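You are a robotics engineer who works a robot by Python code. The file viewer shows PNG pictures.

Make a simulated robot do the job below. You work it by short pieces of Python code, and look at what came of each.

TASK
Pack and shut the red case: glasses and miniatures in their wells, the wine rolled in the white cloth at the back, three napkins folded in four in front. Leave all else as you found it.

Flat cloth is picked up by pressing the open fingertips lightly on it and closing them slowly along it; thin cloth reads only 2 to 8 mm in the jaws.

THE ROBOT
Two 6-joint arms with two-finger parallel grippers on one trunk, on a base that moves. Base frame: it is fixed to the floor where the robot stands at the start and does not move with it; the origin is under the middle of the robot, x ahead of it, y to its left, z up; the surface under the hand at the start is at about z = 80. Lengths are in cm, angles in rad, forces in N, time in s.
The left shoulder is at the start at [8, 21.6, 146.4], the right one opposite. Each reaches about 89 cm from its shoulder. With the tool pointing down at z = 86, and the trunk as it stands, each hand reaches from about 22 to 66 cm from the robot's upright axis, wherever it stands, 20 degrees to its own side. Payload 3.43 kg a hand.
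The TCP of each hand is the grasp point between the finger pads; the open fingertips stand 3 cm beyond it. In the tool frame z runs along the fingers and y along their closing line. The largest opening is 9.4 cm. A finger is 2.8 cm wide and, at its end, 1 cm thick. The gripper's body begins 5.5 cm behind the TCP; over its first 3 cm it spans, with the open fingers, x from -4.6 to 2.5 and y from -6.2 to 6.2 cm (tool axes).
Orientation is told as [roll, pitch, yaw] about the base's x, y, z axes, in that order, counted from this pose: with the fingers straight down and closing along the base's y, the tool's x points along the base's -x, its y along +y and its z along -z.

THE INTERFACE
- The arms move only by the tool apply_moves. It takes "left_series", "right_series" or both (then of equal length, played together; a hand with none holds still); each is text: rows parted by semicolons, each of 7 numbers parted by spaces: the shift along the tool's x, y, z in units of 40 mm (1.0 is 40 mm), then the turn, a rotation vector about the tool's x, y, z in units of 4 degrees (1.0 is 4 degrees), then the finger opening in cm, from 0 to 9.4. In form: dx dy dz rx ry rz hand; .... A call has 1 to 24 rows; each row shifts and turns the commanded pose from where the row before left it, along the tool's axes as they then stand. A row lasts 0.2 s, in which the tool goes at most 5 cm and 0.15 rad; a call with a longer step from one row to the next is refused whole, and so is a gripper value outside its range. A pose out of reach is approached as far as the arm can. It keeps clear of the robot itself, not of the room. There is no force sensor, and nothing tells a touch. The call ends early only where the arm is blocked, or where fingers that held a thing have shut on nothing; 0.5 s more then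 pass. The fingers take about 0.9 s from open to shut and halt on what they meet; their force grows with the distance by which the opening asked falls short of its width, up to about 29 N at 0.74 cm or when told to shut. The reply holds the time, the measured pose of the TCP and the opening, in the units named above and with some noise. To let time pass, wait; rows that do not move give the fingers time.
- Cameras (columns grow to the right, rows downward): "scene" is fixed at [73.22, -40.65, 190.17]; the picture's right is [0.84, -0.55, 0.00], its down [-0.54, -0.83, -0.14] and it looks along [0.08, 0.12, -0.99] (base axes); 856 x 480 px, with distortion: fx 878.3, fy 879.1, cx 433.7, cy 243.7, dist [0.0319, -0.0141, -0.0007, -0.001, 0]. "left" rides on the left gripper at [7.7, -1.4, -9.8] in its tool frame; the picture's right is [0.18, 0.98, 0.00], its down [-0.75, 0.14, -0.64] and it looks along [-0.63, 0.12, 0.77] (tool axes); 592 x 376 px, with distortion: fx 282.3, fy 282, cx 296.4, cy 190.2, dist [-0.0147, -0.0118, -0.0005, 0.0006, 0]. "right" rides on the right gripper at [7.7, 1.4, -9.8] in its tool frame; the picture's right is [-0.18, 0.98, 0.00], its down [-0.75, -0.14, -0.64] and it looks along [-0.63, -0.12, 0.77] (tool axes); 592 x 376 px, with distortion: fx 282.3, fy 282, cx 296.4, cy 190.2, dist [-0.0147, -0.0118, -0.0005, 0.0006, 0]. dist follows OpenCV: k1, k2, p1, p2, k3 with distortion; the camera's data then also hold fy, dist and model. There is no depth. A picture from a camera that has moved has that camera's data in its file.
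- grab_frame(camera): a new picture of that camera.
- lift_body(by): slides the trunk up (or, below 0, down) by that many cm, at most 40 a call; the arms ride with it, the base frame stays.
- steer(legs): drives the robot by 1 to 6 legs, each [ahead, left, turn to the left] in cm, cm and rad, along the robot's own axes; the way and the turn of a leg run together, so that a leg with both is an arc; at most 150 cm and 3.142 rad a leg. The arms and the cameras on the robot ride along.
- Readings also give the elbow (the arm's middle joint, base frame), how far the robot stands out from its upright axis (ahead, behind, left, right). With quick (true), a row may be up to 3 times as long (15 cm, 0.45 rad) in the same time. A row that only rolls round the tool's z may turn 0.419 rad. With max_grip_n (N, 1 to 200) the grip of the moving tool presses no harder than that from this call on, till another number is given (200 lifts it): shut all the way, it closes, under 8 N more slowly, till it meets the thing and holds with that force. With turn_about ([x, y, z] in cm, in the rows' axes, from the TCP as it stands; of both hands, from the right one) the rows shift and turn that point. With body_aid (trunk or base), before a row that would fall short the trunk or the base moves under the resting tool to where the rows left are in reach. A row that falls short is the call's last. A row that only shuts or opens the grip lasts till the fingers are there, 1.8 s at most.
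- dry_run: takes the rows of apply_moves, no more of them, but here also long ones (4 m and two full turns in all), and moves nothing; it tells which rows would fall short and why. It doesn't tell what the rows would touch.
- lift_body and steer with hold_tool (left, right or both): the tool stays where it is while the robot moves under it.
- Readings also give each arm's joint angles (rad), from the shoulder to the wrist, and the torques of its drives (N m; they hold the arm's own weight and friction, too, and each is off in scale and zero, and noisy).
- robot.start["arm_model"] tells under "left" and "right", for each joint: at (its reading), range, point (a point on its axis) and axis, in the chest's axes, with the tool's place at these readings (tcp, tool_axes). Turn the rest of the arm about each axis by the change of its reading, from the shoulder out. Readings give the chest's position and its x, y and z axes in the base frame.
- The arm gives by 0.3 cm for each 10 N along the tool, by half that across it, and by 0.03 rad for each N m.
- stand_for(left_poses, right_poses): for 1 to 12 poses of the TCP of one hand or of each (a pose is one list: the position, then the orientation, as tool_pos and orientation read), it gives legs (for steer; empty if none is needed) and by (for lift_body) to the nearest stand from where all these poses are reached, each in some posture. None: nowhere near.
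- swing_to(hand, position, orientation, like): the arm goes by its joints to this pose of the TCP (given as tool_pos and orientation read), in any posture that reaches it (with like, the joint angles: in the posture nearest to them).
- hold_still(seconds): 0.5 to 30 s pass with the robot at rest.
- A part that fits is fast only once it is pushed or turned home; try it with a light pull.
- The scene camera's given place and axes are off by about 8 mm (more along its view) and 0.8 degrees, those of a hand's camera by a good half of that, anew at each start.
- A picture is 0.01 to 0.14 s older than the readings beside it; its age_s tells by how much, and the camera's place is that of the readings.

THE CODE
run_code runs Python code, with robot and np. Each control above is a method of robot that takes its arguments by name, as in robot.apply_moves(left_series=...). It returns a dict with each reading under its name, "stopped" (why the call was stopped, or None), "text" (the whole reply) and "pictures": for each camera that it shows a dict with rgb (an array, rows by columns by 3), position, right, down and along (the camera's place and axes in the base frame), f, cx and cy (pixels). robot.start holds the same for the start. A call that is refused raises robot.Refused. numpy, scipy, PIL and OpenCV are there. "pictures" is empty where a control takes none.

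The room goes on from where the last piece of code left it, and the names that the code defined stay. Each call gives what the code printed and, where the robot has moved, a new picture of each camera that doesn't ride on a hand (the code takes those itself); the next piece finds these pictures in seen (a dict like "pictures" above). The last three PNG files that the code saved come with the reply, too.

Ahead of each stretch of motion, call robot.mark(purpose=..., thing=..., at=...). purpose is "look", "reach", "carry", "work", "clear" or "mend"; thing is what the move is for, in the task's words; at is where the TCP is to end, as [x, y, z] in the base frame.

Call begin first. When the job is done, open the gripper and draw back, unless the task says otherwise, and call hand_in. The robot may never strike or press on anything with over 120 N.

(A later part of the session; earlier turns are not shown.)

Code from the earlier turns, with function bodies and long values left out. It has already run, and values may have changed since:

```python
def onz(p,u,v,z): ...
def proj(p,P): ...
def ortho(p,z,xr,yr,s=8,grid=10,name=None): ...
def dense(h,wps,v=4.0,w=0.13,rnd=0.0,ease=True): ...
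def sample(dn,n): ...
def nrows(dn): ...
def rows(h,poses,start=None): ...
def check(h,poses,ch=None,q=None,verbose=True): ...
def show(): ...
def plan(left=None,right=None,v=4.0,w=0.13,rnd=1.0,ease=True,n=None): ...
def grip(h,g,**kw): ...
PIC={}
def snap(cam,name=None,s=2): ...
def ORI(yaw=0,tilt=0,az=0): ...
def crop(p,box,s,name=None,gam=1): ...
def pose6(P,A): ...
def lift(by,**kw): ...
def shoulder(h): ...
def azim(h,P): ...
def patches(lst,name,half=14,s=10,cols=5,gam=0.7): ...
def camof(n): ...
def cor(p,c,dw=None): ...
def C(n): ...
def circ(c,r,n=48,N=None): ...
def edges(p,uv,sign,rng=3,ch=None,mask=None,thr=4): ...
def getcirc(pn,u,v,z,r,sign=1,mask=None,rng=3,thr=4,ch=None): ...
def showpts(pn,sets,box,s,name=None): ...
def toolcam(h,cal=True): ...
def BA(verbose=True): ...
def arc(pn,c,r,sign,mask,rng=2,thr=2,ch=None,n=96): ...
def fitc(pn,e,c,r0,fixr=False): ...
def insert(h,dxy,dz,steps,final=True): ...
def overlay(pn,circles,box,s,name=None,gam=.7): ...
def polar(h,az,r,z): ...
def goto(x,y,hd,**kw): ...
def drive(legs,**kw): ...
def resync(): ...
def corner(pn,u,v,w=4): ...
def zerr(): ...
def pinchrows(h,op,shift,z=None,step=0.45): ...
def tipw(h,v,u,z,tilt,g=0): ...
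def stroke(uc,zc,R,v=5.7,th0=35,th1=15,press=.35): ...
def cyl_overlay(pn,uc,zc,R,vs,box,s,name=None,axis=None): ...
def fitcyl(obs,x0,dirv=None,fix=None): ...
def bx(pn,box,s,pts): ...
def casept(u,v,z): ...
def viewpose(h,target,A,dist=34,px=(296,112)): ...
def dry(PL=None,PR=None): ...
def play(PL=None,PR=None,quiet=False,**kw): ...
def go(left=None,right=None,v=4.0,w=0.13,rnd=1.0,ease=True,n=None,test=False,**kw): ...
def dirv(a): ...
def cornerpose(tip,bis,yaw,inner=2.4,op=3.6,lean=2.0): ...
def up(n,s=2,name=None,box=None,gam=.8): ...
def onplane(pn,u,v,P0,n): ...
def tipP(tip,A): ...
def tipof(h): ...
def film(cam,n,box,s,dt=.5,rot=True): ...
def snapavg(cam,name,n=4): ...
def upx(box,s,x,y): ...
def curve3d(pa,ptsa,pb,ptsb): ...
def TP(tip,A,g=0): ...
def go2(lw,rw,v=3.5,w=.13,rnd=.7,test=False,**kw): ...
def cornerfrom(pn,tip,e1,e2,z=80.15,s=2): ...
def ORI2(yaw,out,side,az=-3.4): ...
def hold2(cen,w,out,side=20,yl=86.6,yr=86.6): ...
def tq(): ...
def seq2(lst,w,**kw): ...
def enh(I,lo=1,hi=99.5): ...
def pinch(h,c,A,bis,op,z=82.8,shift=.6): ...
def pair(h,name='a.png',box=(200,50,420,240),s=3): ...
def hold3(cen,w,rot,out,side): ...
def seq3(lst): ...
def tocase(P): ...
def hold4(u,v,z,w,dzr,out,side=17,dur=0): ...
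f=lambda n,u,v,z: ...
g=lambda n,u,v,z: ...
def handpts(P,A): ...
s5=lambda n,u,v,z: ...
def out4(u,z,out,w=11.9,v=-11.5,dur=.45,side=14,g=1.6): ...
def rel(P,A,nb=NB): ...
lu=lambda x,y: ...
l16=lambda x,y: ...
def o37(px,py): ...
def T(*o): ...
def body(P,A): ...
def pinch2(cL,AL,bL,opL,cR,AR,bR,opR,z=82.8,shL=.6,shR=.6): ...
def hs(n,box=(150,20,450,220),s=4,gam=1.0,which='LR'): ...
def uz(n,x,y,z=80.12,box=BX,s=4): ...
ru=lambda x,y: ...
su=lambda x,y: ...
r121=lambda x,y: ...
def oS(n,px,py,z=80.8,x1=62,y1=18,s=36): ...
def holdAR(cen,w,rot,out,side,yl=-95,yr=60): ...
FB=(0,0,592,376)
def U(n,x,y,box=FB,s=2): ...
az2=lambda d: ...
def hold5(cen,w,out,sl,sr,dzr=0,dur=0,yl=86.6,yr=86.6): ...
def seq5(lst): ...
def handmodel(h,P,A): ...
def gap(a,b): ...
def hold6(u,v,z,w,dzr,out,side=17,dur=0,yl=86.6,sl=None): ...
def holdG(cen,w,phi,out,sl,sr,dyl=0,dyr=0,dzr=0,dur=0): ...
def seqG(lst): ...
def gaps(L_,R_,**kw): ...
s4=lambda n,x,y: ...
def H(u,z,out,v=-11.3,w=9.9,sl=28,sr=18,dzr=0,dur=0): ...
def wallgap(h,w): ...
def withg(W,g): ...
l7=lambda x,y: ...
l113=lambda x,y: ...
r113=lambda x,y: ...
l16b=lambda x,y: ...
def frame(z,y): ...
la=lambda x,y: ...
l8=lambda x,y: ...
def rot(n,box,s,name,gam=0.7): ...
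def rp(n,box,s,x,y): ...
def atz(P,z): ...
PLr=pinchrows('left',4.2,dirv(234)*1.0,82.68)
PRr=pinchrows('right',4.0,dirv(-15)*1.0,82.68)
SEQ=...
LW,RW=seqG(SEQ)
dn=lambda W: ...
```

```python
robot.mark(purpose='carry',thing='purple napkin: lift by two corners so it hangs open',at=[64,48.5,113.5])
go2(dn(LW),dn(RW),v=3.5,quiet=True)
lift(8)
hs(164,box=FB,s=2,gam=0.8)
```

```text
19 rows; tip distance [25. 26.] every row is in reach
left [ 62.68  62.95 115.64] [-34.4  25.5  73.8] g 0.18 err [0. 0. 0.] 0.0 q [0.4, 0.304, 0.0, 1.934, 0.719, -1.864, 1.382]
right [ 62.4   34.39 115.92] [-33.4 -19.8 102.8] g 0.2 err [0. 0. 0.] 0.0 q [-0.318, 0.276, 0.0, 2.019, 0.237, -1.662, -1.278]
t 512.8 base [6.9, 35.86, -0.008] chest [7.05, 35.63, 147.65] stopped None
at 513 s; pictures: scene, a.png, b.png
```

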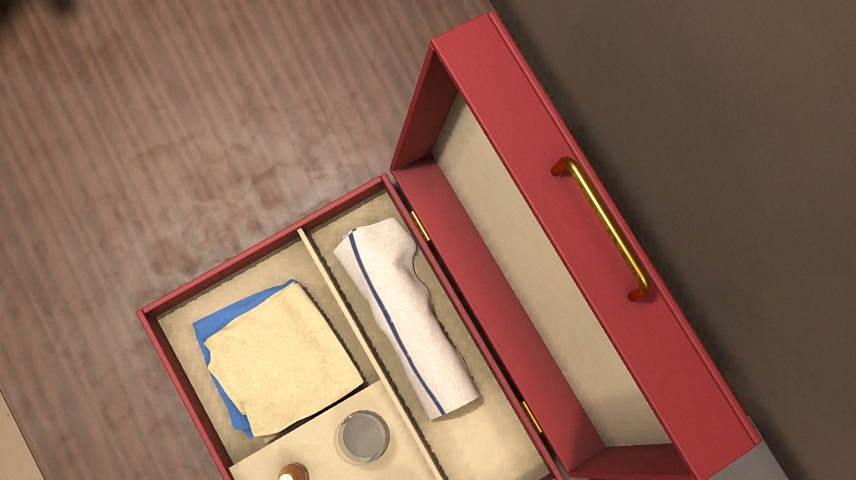

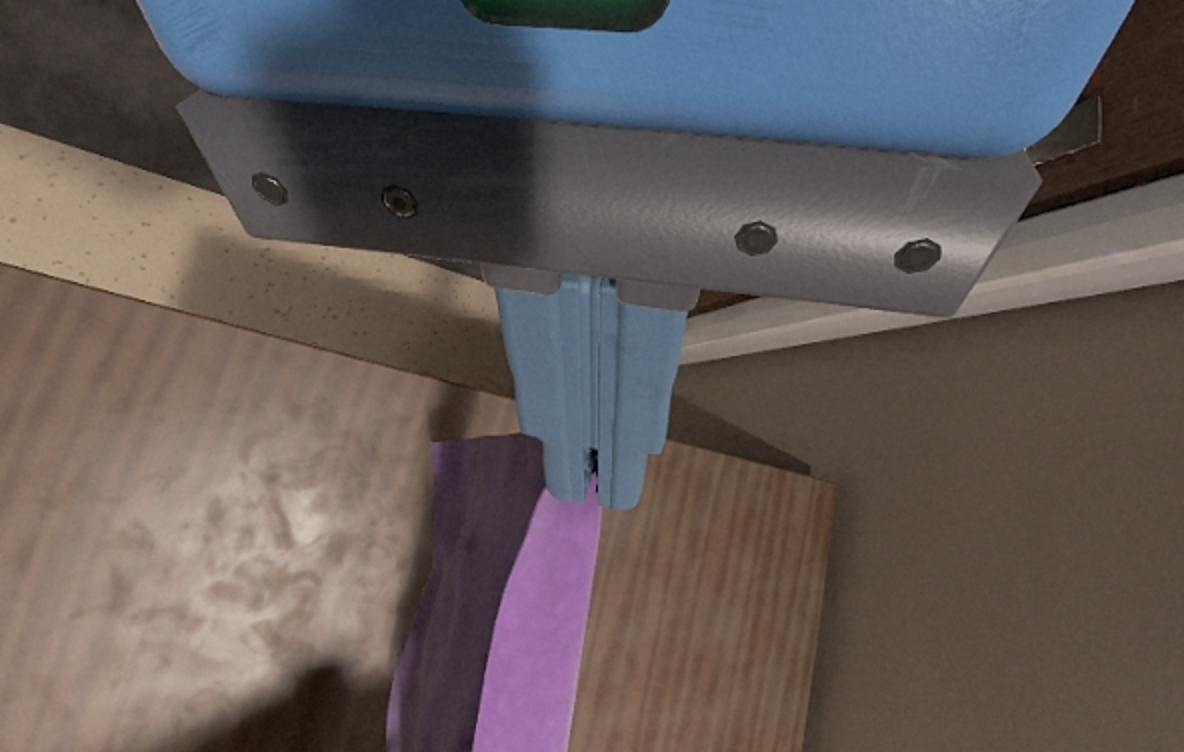

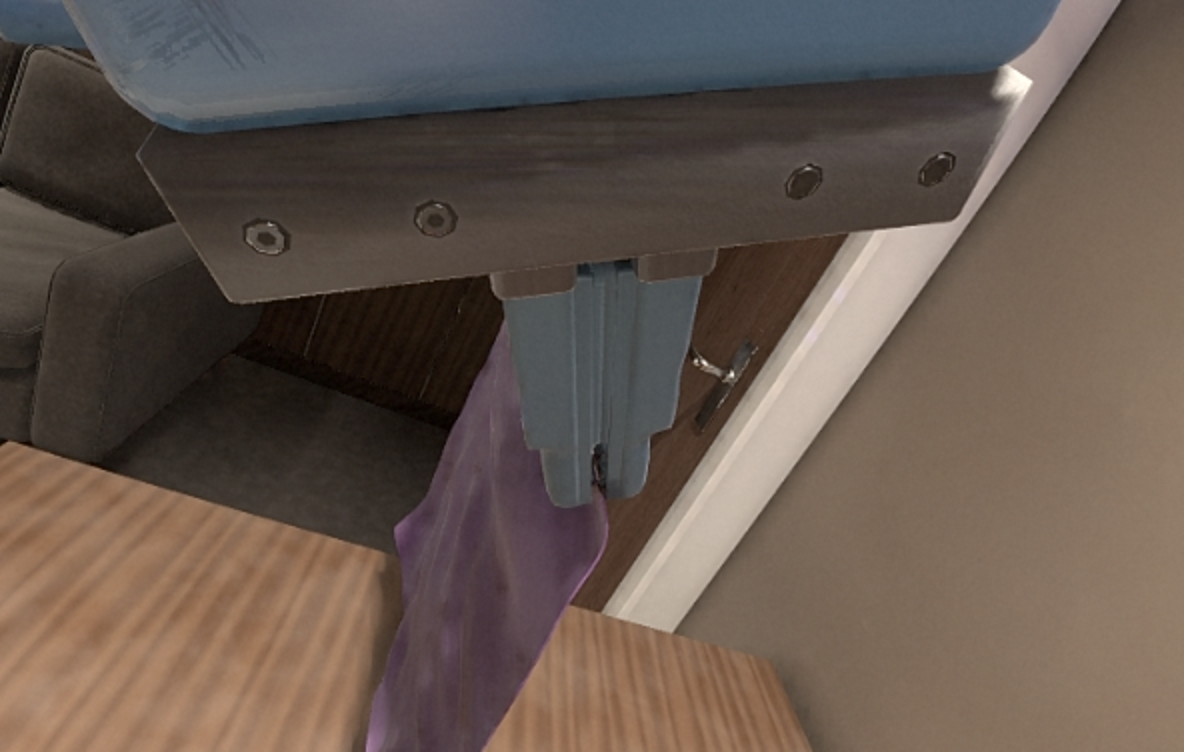

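```python
robot.mark(purpose='carry',thing='purple napkin to the free table beside the case',at=[70,8.7,113.5])
goto(12.4,-1.2,-3); resync(); show()
hs(165,box=FB,s=2,gam=0.8)
print(tipof('left'),tipof('right'))
```

```text
left [ 69.4   23.66 115.69] [-34.5  25.6  71.6] g 0.18 err [-0.15  0.    0.  ] 0.0 q [0.4, 0.305, 0.0, 1.934, 0.719, -1.866, 1.384]
right [ 68.02  -4.85 115.98] [-33.3 -19.7 100.6] g 0.2 err [-0.15  0.    0.  ] 0.0 q [-0.318, 0.276, 0.0, 2.019, 0.236, -1.663, -1.278]
t 515.9 base [12.8, -1.55, -0.041] chest [12.75, -1.45, 147.65] stopped None
left [ 69.4   23.66 115.69] [-34.5  25.6  71.6] g 0.18 err [0. 0. 0.] 0.0 q [0.4, 0.305, 0.0, 1.934, 0.719, -1.866, 1.384]
right [ 68.02  -4.85 115.98] [-33.3 -19.7 100.6] g 0.2 err [0. 0. 0.] 0.0 q [-0.318, 0.276, 0.0, 2.019, 0.236, -1.663, -1.278]
t 515.9 base [12.8, -1.55, -0.041] chest [12.75, -1.45, 147.65] stopped None
[ 70.67518512  22.11001485 113.46032537] [ 69.48267976  -3.71550115 113.61917805]
at 517 s; pictures: scene, a.png, b.png
```

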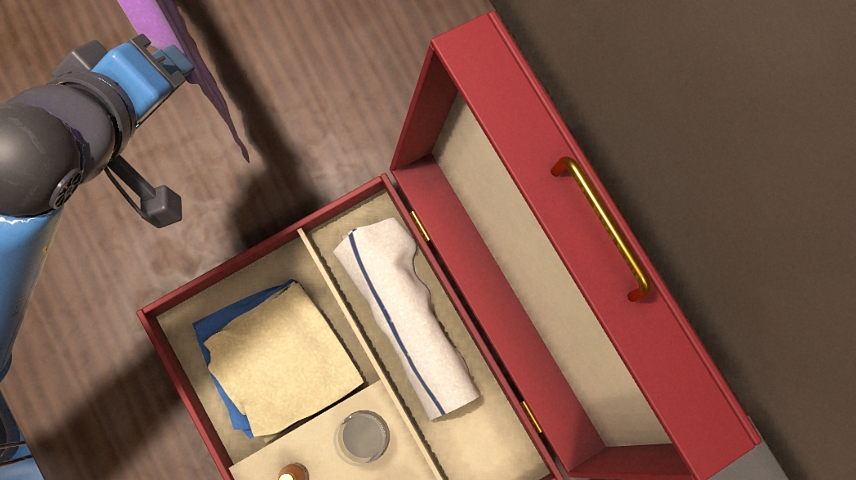

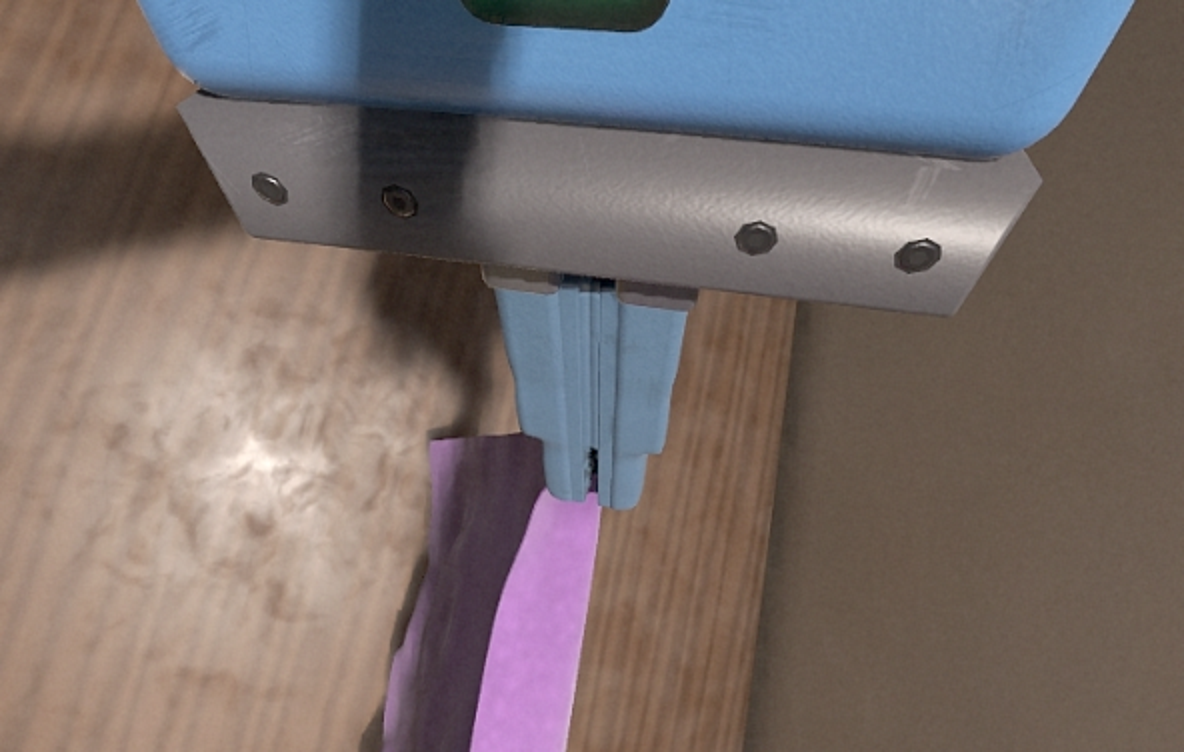

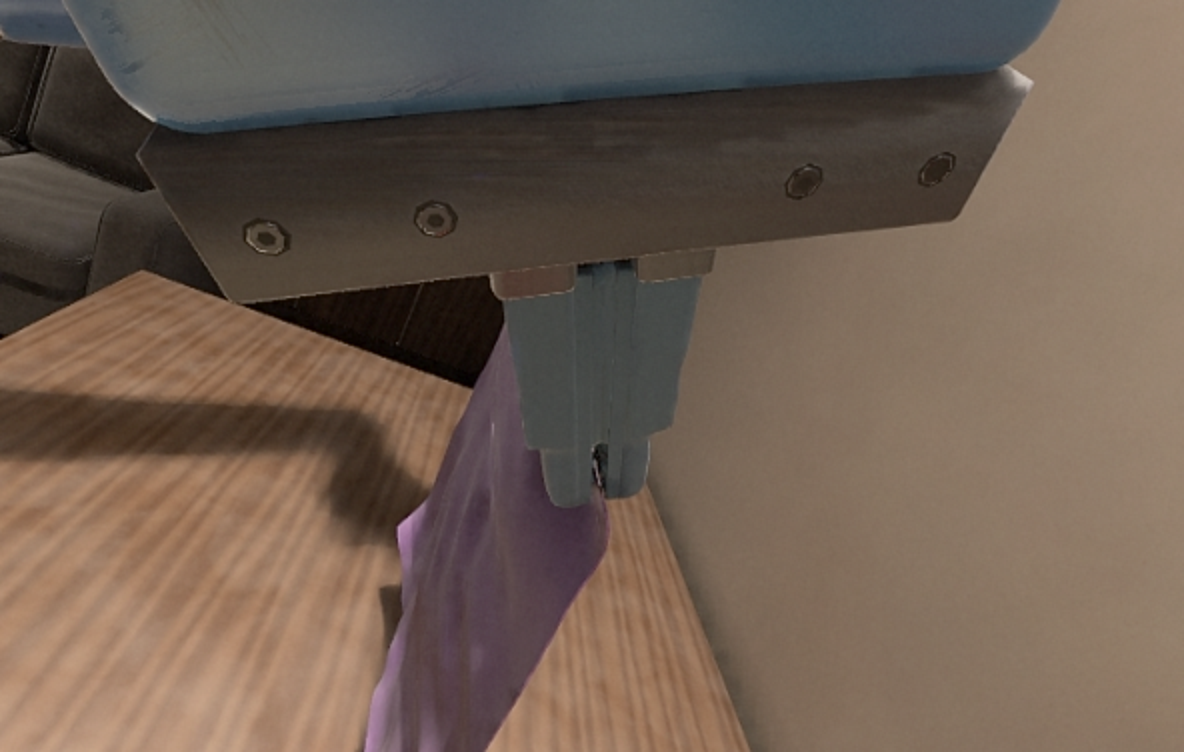

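```python
snapavg('scene','S165',3)
crop(PIC['S165'],(100,0,320,220),5,'a.png',0.7)
T(U('L165',429,440),U('R165',398,527))
for z in (83,84.5,86,87.5): print(np.round(onz(C('S165'),248.5,162,z),1))
print(np.round(proj(C('S165'),tipof('right')),1))
```

```text
[70.56 21.6  87.31] [0.18, 0.18]
[69.3 -5.5 83. ]
[69.4 -6.  84.5]
[69.4 -6.5 86. ]
[69.5 -7.  87.5]
[[169.2  59.5]]
at 517 s; pictures: a.png
```

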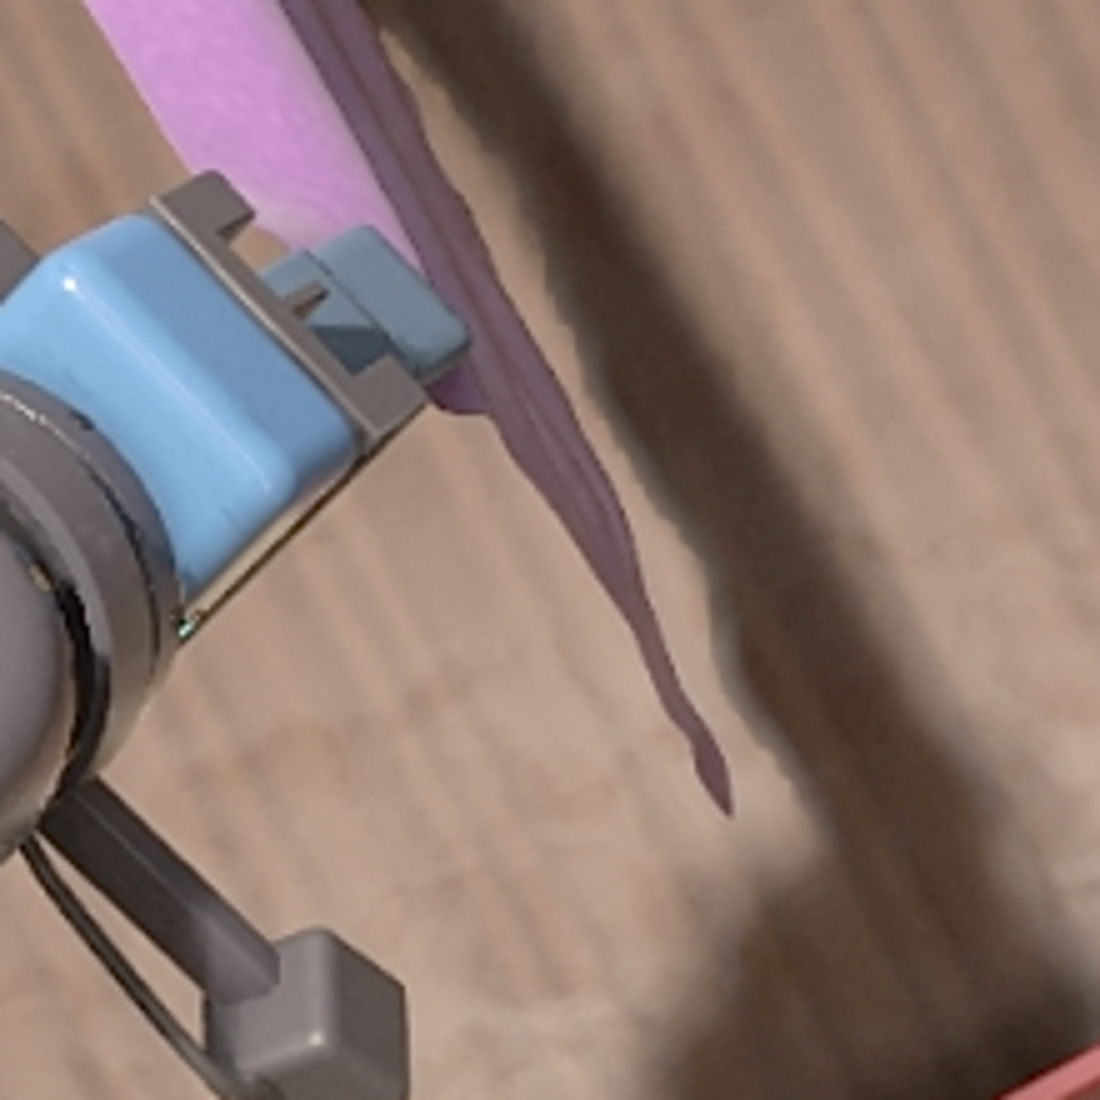

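```python
yc=9.0
LW,RW=seq5([((70.5,yc,110),26,27,28,25),((68.5,yc,106.7),26,24,28,25),((62,yc,105.6),26,22,28,25),((56,yc,104.3),26,19,28,25),((50.5,yc,100.4),26,13,28,25),((45,yc,94),26,-1,28,25)])
if go2(LW,RW,v=2.6,test=True):
    robot.mark(purpose='work',thing='purple napkin: lay its lower half flat for the first fold',at=[45,yc,96.5])
    go2(LW,RW,v=2.6)
    snapavg('scene','S166',3)
    ortho(C('S166'),80.12,(36,76),(-14,28),s=20,grid=5,name='c.png')
    hs(166,box=FB,s=2,gam=0.8)
```

```text
15 rows; tip distance [25.9 26. ] left hand would fall short: row 14 (row 14: joint 5 at its end (1 is at the shoulder); short by 2.3 cm and 0.087 rad; no clear posture reaches the last pose from here; it does with the base 0.0 cm ahead and 10.0 to the left; it does with the tool turned by [-0.192, -0.157, 0.087] rad about the base axes; with body_aid the robot looks for a place from which the rows are in reach)
at 517 s; pictures: scene
```

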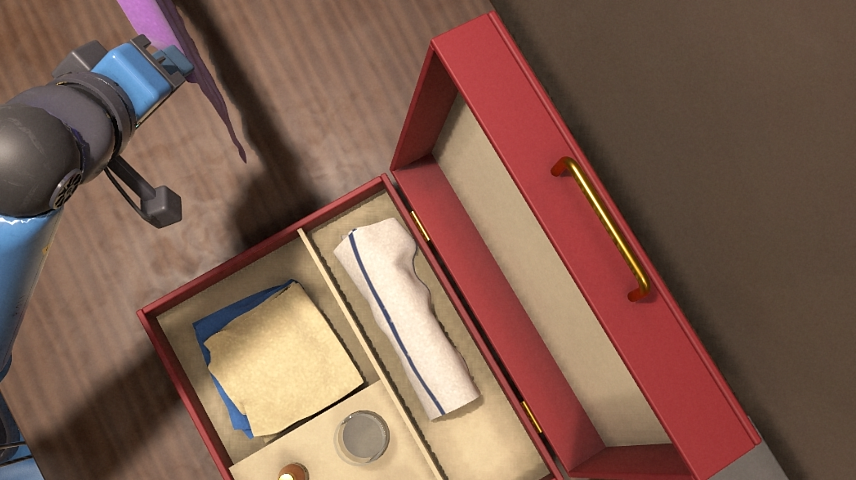

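```python
for sl,o in [(18,-1),(18,3),(14,0),(20,6)]:
    lay=[((70.5,yc,110),26,27,26,25),((68.5,yc,106.7),26,24,24,25),((62,yc,105.6),26,22,22,25),((56,yc,104.3),26,19,sl,25),((50.5,yc,100.4),26,14,sl,25),((45,yc,94),26,o,sl,25)]
    fold=[((45,yc,92.2),26,o-2,sl,25),((50.7,yc,93),26,o-7,sl,25),((57,yc,90.8),26,-15,sl,25),((61.9,yc,86.7),26,-24,sl,25)]
    print(sl,o); go2(*seq5(lay),v=2.6,test=True); go2(*seq5(lay+fold),v=4.5,test=True)
```

```text
18 -1
15 rows; tip distance [25.9 26. ] every row is in reach
14 rows; tip distance [25.9 26. ] every row is in reach
18 3
15 rows; tip distance [25.9 26. ] every row is in reach
14 rows; tip distance [25.9 26. ] every row is in reach
14 0
15 rows; tip distance [25.9 26. ] every row is in reach
14 rows; tip distance [25.9 26.1] every row is in reach
20 6
15 rows; tip distance [25.9 26. ] every row is in reach
14 rows; tip distance [25.9 26. ] every row is in reach
at 517 s; pictures: scene
```

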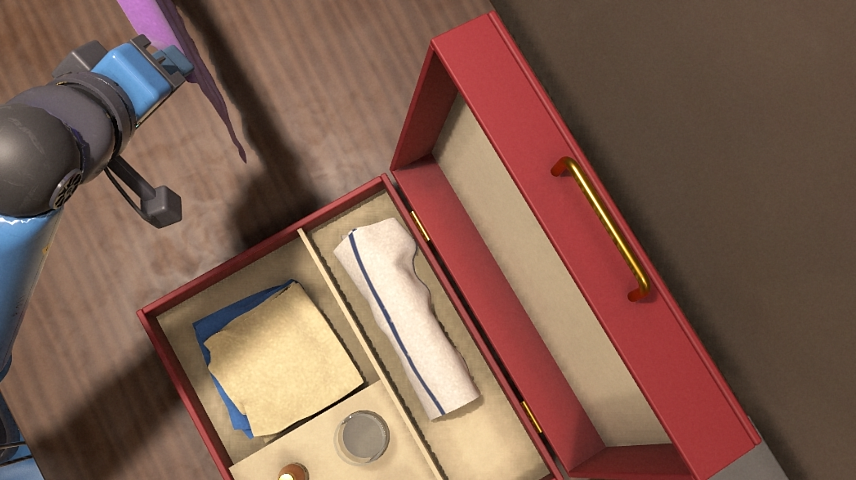

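```python
sl,o=18,-1
lay=[((70.5,yc,110),26,27,26,25),((68.5,yc,106.7),26,24,24,25),((62,yc,105.6),26,22,22,25),((56,yc,104.3),26,19,sl,25),((50.5,yc,100.4),26,14,sl,25),((45,yc,94),26,o,sl,25)]
robot.mark(purpose='work',thing='purple napkin: lay its lower half flat for the first fold',at=[45,yc,96.8])
go2(*seq5(lay),v=2.6)
snapavg('scene','S166',3)
ortho(C('S166'),80.12,(36,76),(-14,28),s=20,grid=5,name='c.png')
hs(166,box=FB,s=2,gam=0.8)
```

```text
15 rows; tip distance [25.9 26. ] every row is in reach
left [45.86 22.61 96.91] [ 1.  17.8 86.7] g 0.18 err [-0.02 -0.29  0.06] 0.005 q [0.408, -0.239, 0.0, 2.079, 0.3, -1.97, 1.244]
right [44.16 -5.53 96.66] [  1.1 -25.2  86.2] g 0.2 err [-0.03 -0.28 -0.06] 0.004 q [-0.417, -0.264, 0.0, 2.059, 0.405, -1.613, -1.079]
t 520.6 base [12.81, -1.59, -0.041] chest [12.81, -1.85, 147.65] stopped None
at 521 s; pictures: scene, c.png, a.png, b.png
```

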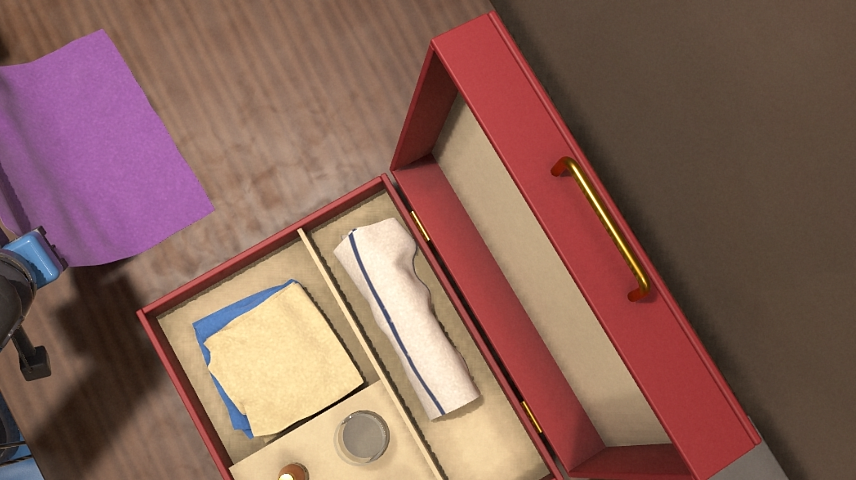

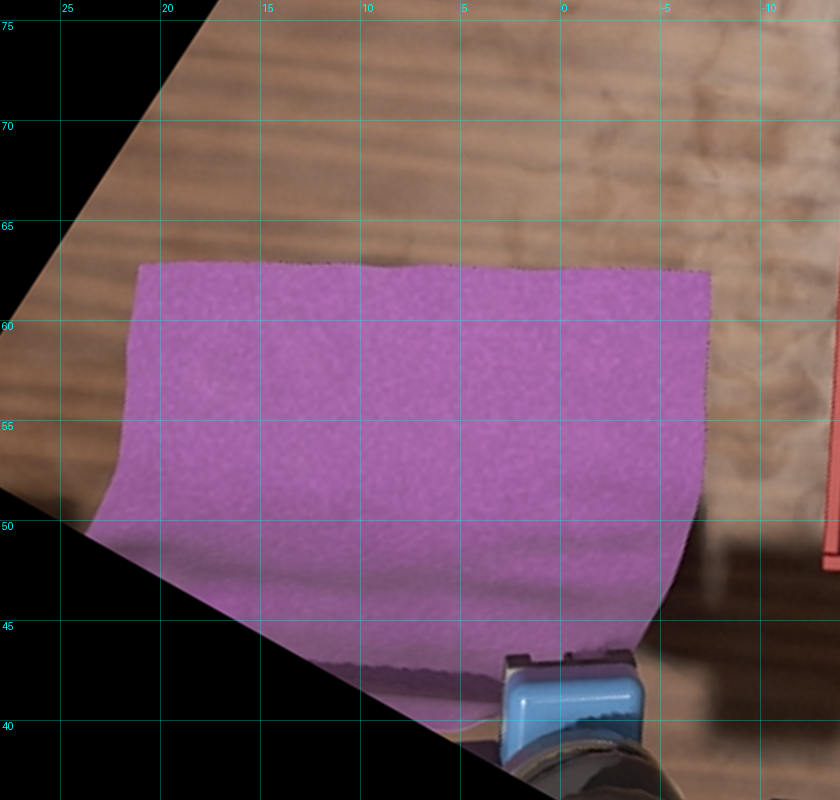

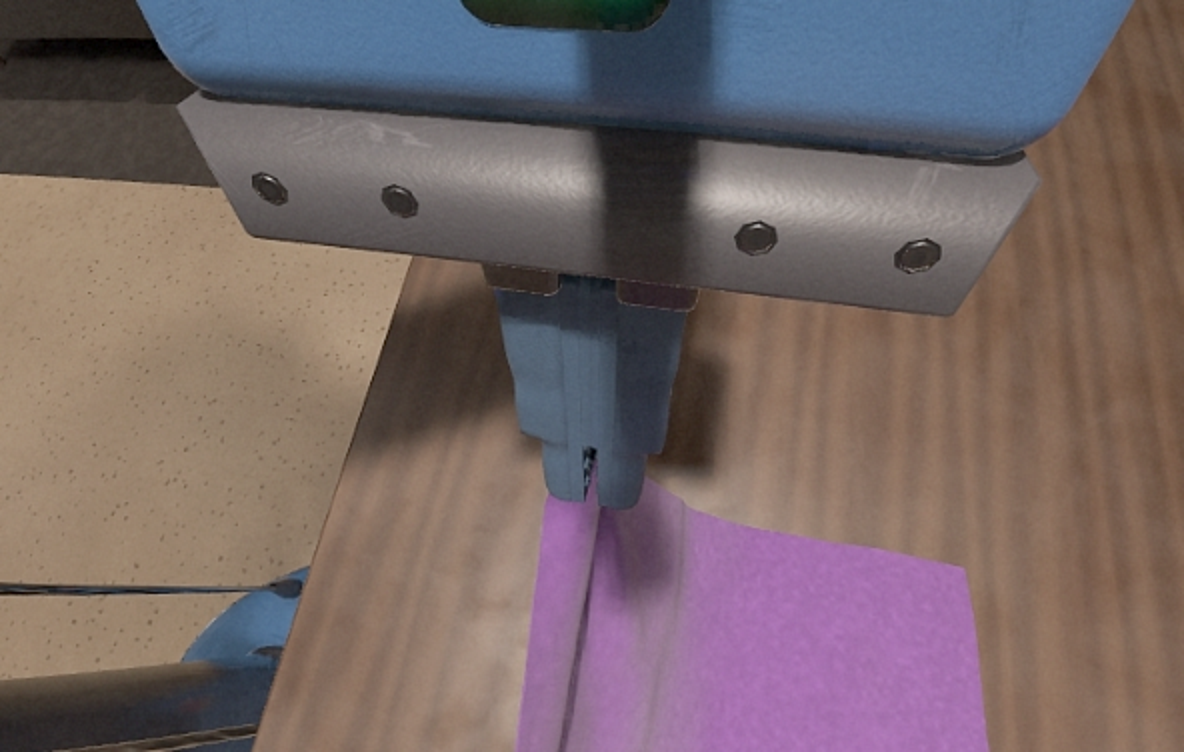

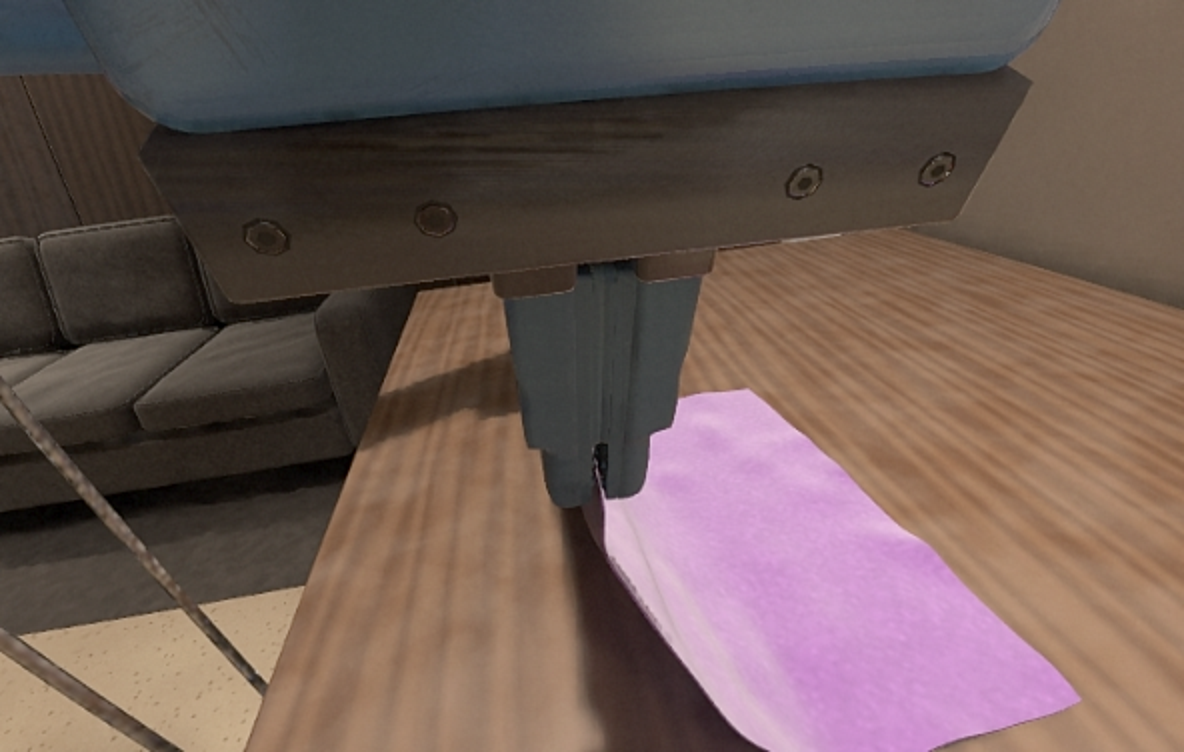

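```python
for oe in (-26,-30,-34,-38):
    fold=[((45,8.6,92.2),26,-3,18,25,0,.2),((50,7.9,92.6),26,-9,18,25,0,.5),((56,7.3,90.3),26,oe*.65,18,25,0,.9),((60.4,7.1,86.3),26,oe,18,25,0,1.15)]
    print(oe); go2(*seq5(fold),v=2.4,test=True)
Lf,Rf=seq5(fold); print(wallgap('right',(Rf[-1][0]-[0,0,4.2],Rf[-1][1],0)))
```

```text
-26
10 rows; tip distance [26. 26.] every row is in reach
-30
10 rows; tip distance [26. 26.] left hand would fall short: row 4, 6 (row 4: joint 5 at its end (1 is at the shoulder); short by 0.8 cm and 0.017 rad; another posture of the arm reaches the last pose; with body_aid the robot looks for a place from which the rows are in reach)
-34
11 rows; tip distance [26. 26.] left hand would fall short: row 5, 6, 7 (row 5: joint 5 at its end (1 is at the shoulder); short by 2.0 cm and 0.07 rad; another posture of the arm reaches the last pose; with body_aid the robot looks for a place from which the rows are in reach)
-38
11 rows; tip distance [26. 26.] left hand would fall short: row 5, 6, 7, 8 (row 5: joint 5 at its end (1 is at the shoulder); short by 2.0 cm and 0.087 rad; the last pose is in reach with the trunk moved by -5.0 cm; with body_aid the robot looks for a place from which the rows are in reach)
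right hand would fall short: row 11 (row 11: the arm is stretched; short by 1.0 cm and 0.035 rad; the last pose is in reach with the trunk moved by -5.0 cm; with body_aid the robot looks for a place from which the rows are in reach)
[12.2, 1.8, 17.4, 1.7, 19.9, 16.8]
at 521 s; pictures: scene
```

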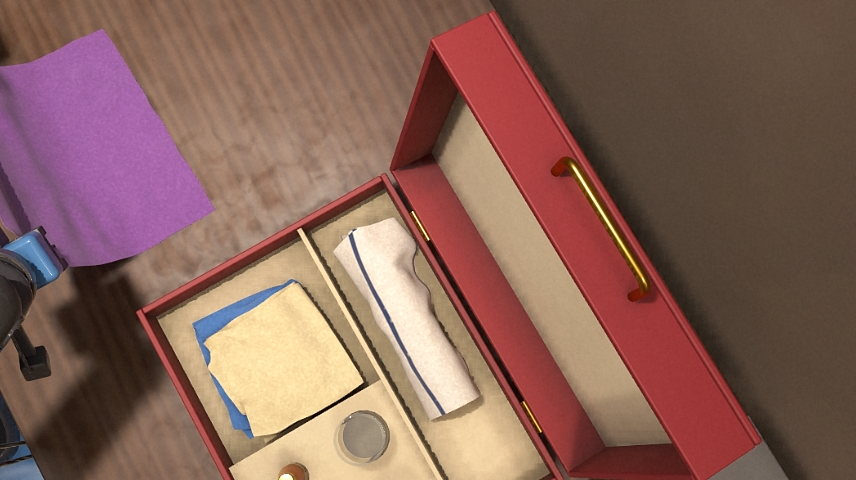

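```python
fold=[((45,8.6,92.2),26,-3,18,25,0,.2),((50,7.9,92.6),26,-9,18,23,0,.5),((56,7.3,90.3),26,-17,17,20,0,.9),((60.2,7.1,86.5),26,-28,16,18,0,1.15)]
Lf,Rf=seq5(fold); print(wallgap('right',(Rf[-1][0]-[0,0,4.2],Rf[-1][1],0)))
if go2(Lf,Rf,v=2.4,test=True):
    robot.mark(purpose='work',thing='purple napkin: first fold',at=[61.5,7.1,84.9])
    go2(Lf,Rf,v=2.4,quiet=True)
    lift(-4.2)
    snapavg('scene','S167',3)
    ortho(C('S167'),80.3,(36,76),(-14,28),s=20,grid=5,name='c.png')
    hs(167,box=FB,s=2,gam=0.8)
```

```text
[11.6, 4.2, 19.5, 4.1, 21.2, 18.4]
10 rows; tip distance [26. 26.] every row is in reach
10 rows; tip distance [26. 26.] every row is in reach
left [62.36 20.56 84.93] [29.  13.9 94.3] g 0.18 err [0. 0. 0.] 0.0 q [0.168, 0.503, 0.0, 0.827, 0.195, -1.854, 1.463]
right [61.88 -7.17 84.82] [ 29.2 -16.   77.9] g 0.2 err [0. 0. 0.] 0.0 q [-0.23, 0.559, 0.0, 0.721, 0.426, -1.67, -1.288]
t 524.7 base [12.82, -1.59, -0.041] chest [12.75, -1.85, 143.45] stopped None
at 525 s; pictures: scene, c.png, a.png, b.png
```

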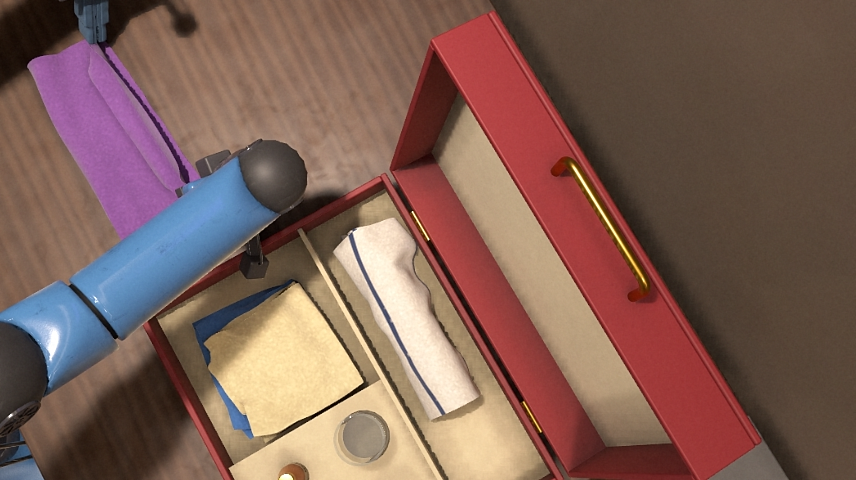

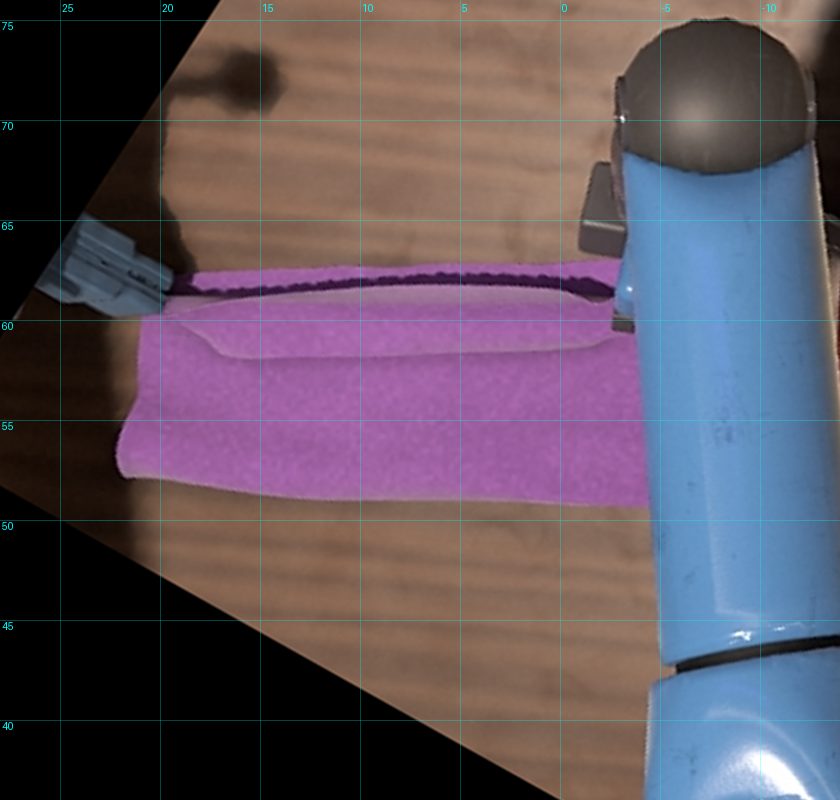

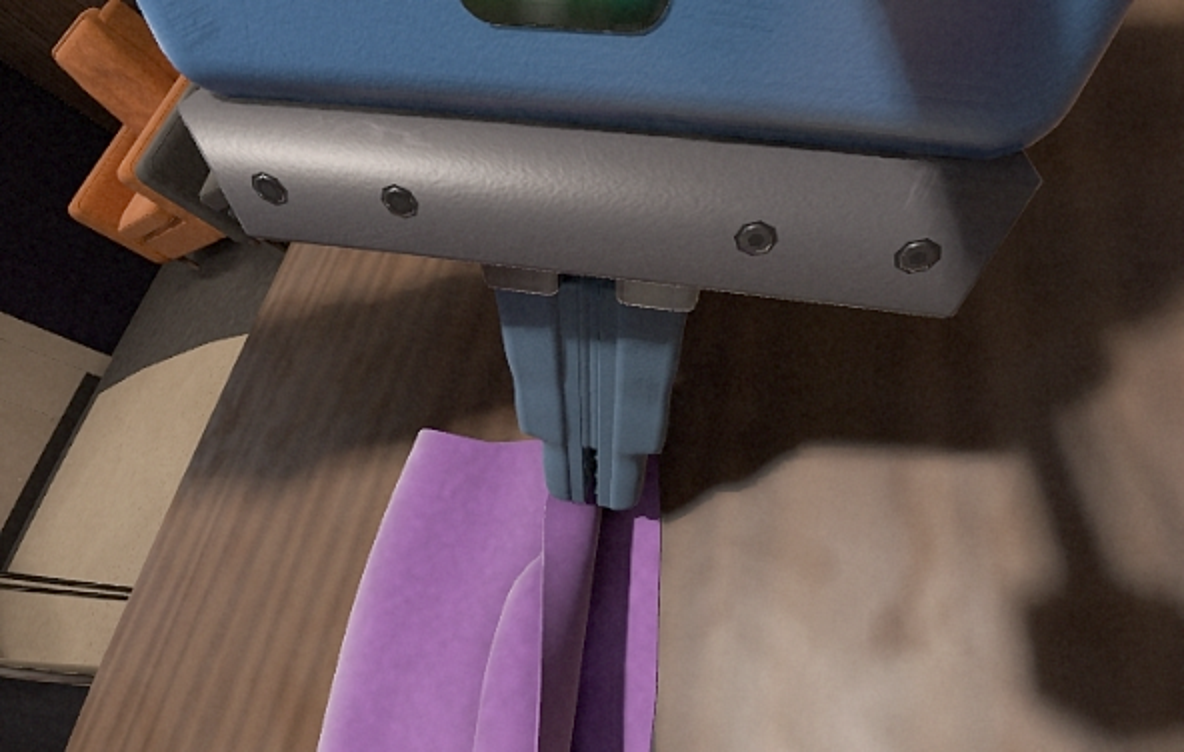

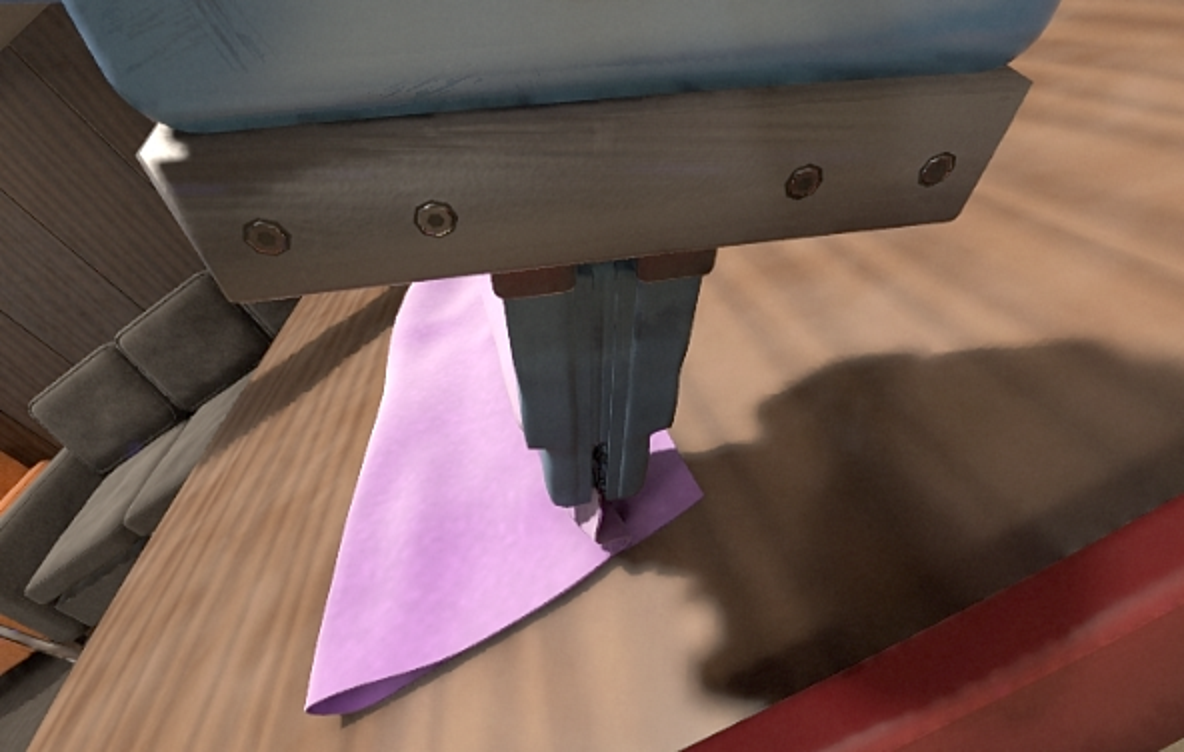

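```python
for nm,(x,y,z) in dict(loop=(305,708,81.2),lo=(345,714,80.2),mid=(440,662,80.5),up=(610,555,80.5),cor=(703,493,80.12)).items(): print(nm,np.round(onz(*U('R167',x,y),z),1))
for nm,(x,y,z) in dict(loop=(422,430,81.3),loop2=(320,745,81.3),hem=(660,600,80.12)).items(): print(nm,np.round(onz(*U('L167',x,y),z),1))
print(tipof('left'),tipof('right'))
def h5(x,z,out,sl=16,sr=20,y=7.0,w=26): return ((x,y,z),w,out,sl,sr,0,1.15)
back=[h5(59.5,85.3,-21),h5(56,89.5,-8),h5(50,92.2,2),h5(44.5,91.8,4),h5(42.6,89,0)]
fwd=[h5(44,87.8,-4),h5(49,88,-9),h5(54.5,87,-15),h5(57.8,84.6,-23)]
go2(*seq5(back),v=2.8,test=True); go2(*seq5(back+fwd),v=3,test=True)
crop(PIC['S167'],(10,10,230,250),5,'a.png',0.8)
```

```text
loop [50.1 -7.5 81.2]
lo [50.6 -7.5 80.2]
mid [54.2 -7.9 80.5]
up [59.7 -7.9 80.5]
cor [62.5 -7.4 80.1]
loop [52.4 21.6 81.3]
loop2 [51.5 11.3 81.3]
hem [61.9 16.5 80.1]
[60.95750097 19.82114571 82.3830232 ] [60.59875716 -6.158477   82.30301013]
11 rows; tip distance [26. 26.] every row is in reach
16 rows; tip distance [26. 26.] every row is in reach
at 525 s; pictures: scene, a.png
```

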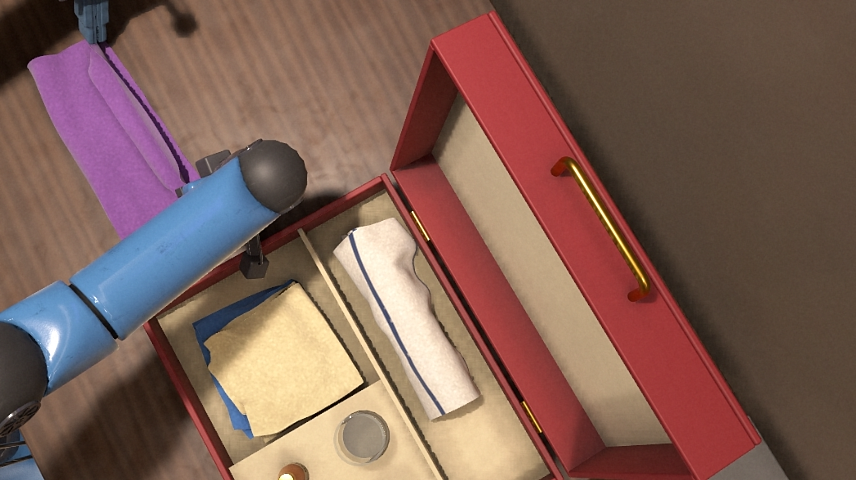

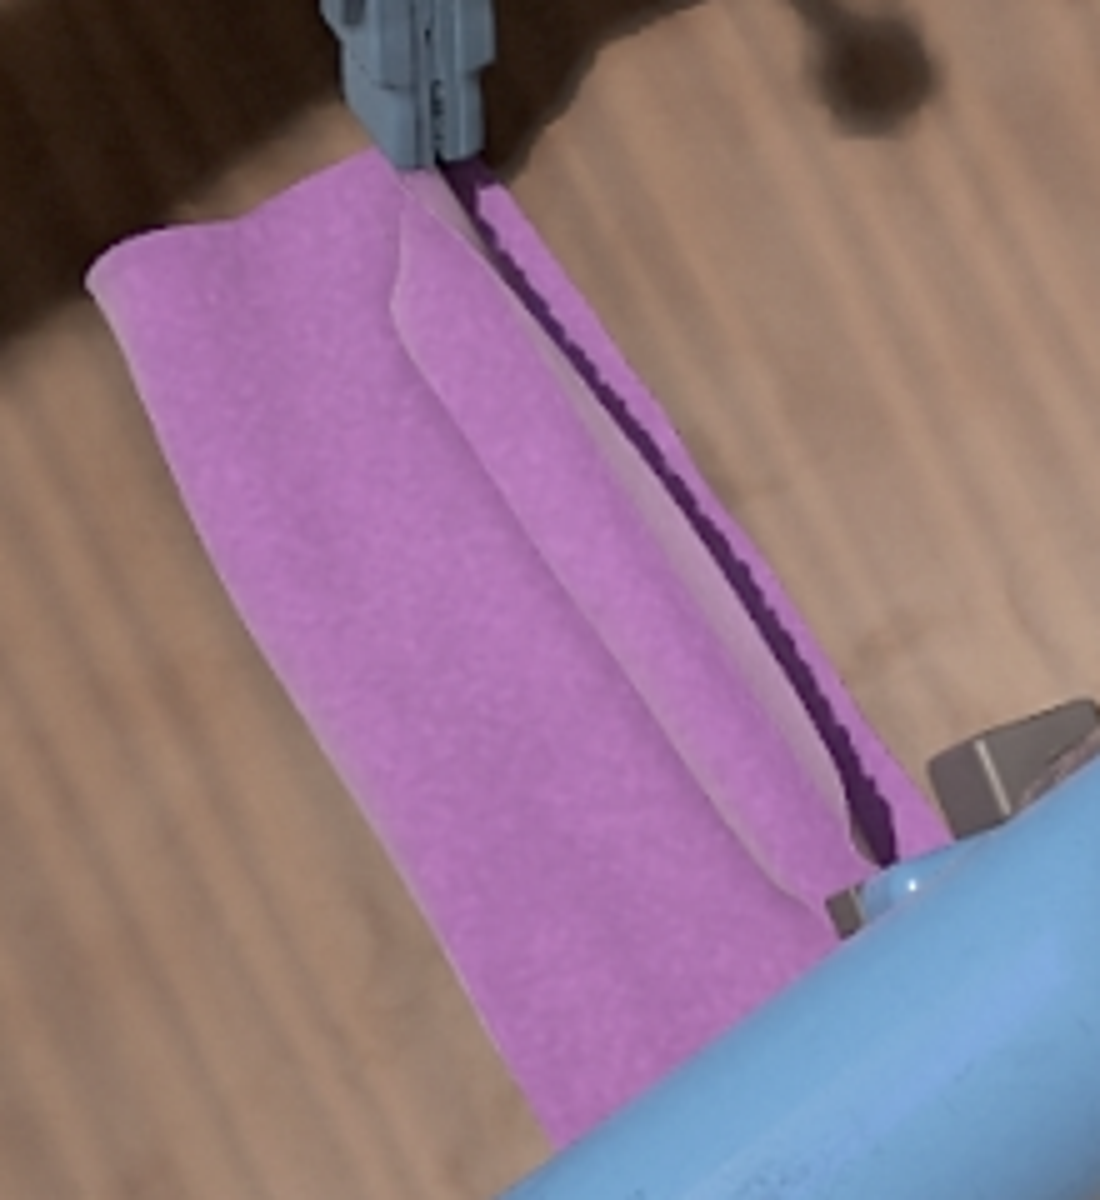

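```python
robot.mark(purpose='mend',thing='purple napkin: peel back the pleated layer and fold again, lower',at=[49.5,7,90.8])
go2(*seq5(back+fwd[:2]),v=2.8)
snapavg('scene','S168',3)
ortho(C('S168'),80.3,(36,76),(-14,28),s=20,grid=5,name='c.png')
hs(168,box=FB,s=2,gam=0.8)
```

```text
13 rows; tip distance [26. 26.] every row is in reach
left [50.34 20.79 90.81] [ 9.2 15.9 89.2] g 0.18 err [ 0.06  0.01 -0.04] 0.003 q [0.257, -0.077, 0.0, 1.866, 0.253, -2.0, 1.401]
right [49.79 -7.16 90.72] [  9.5 -20.1  83.3] g 0.2 err [ 0.04 -0.06 -0.06] 0.007 q [-0.323, -0.049, 0.0, 1.819, 0.394, -1.777, -1.124]
t 527.8 base [12.81, -1.59, -0.041] chest [12.8, -1.85, 143.45] stopped None
at 528 s; pictures: scene, c.png, a.png, b.png
```

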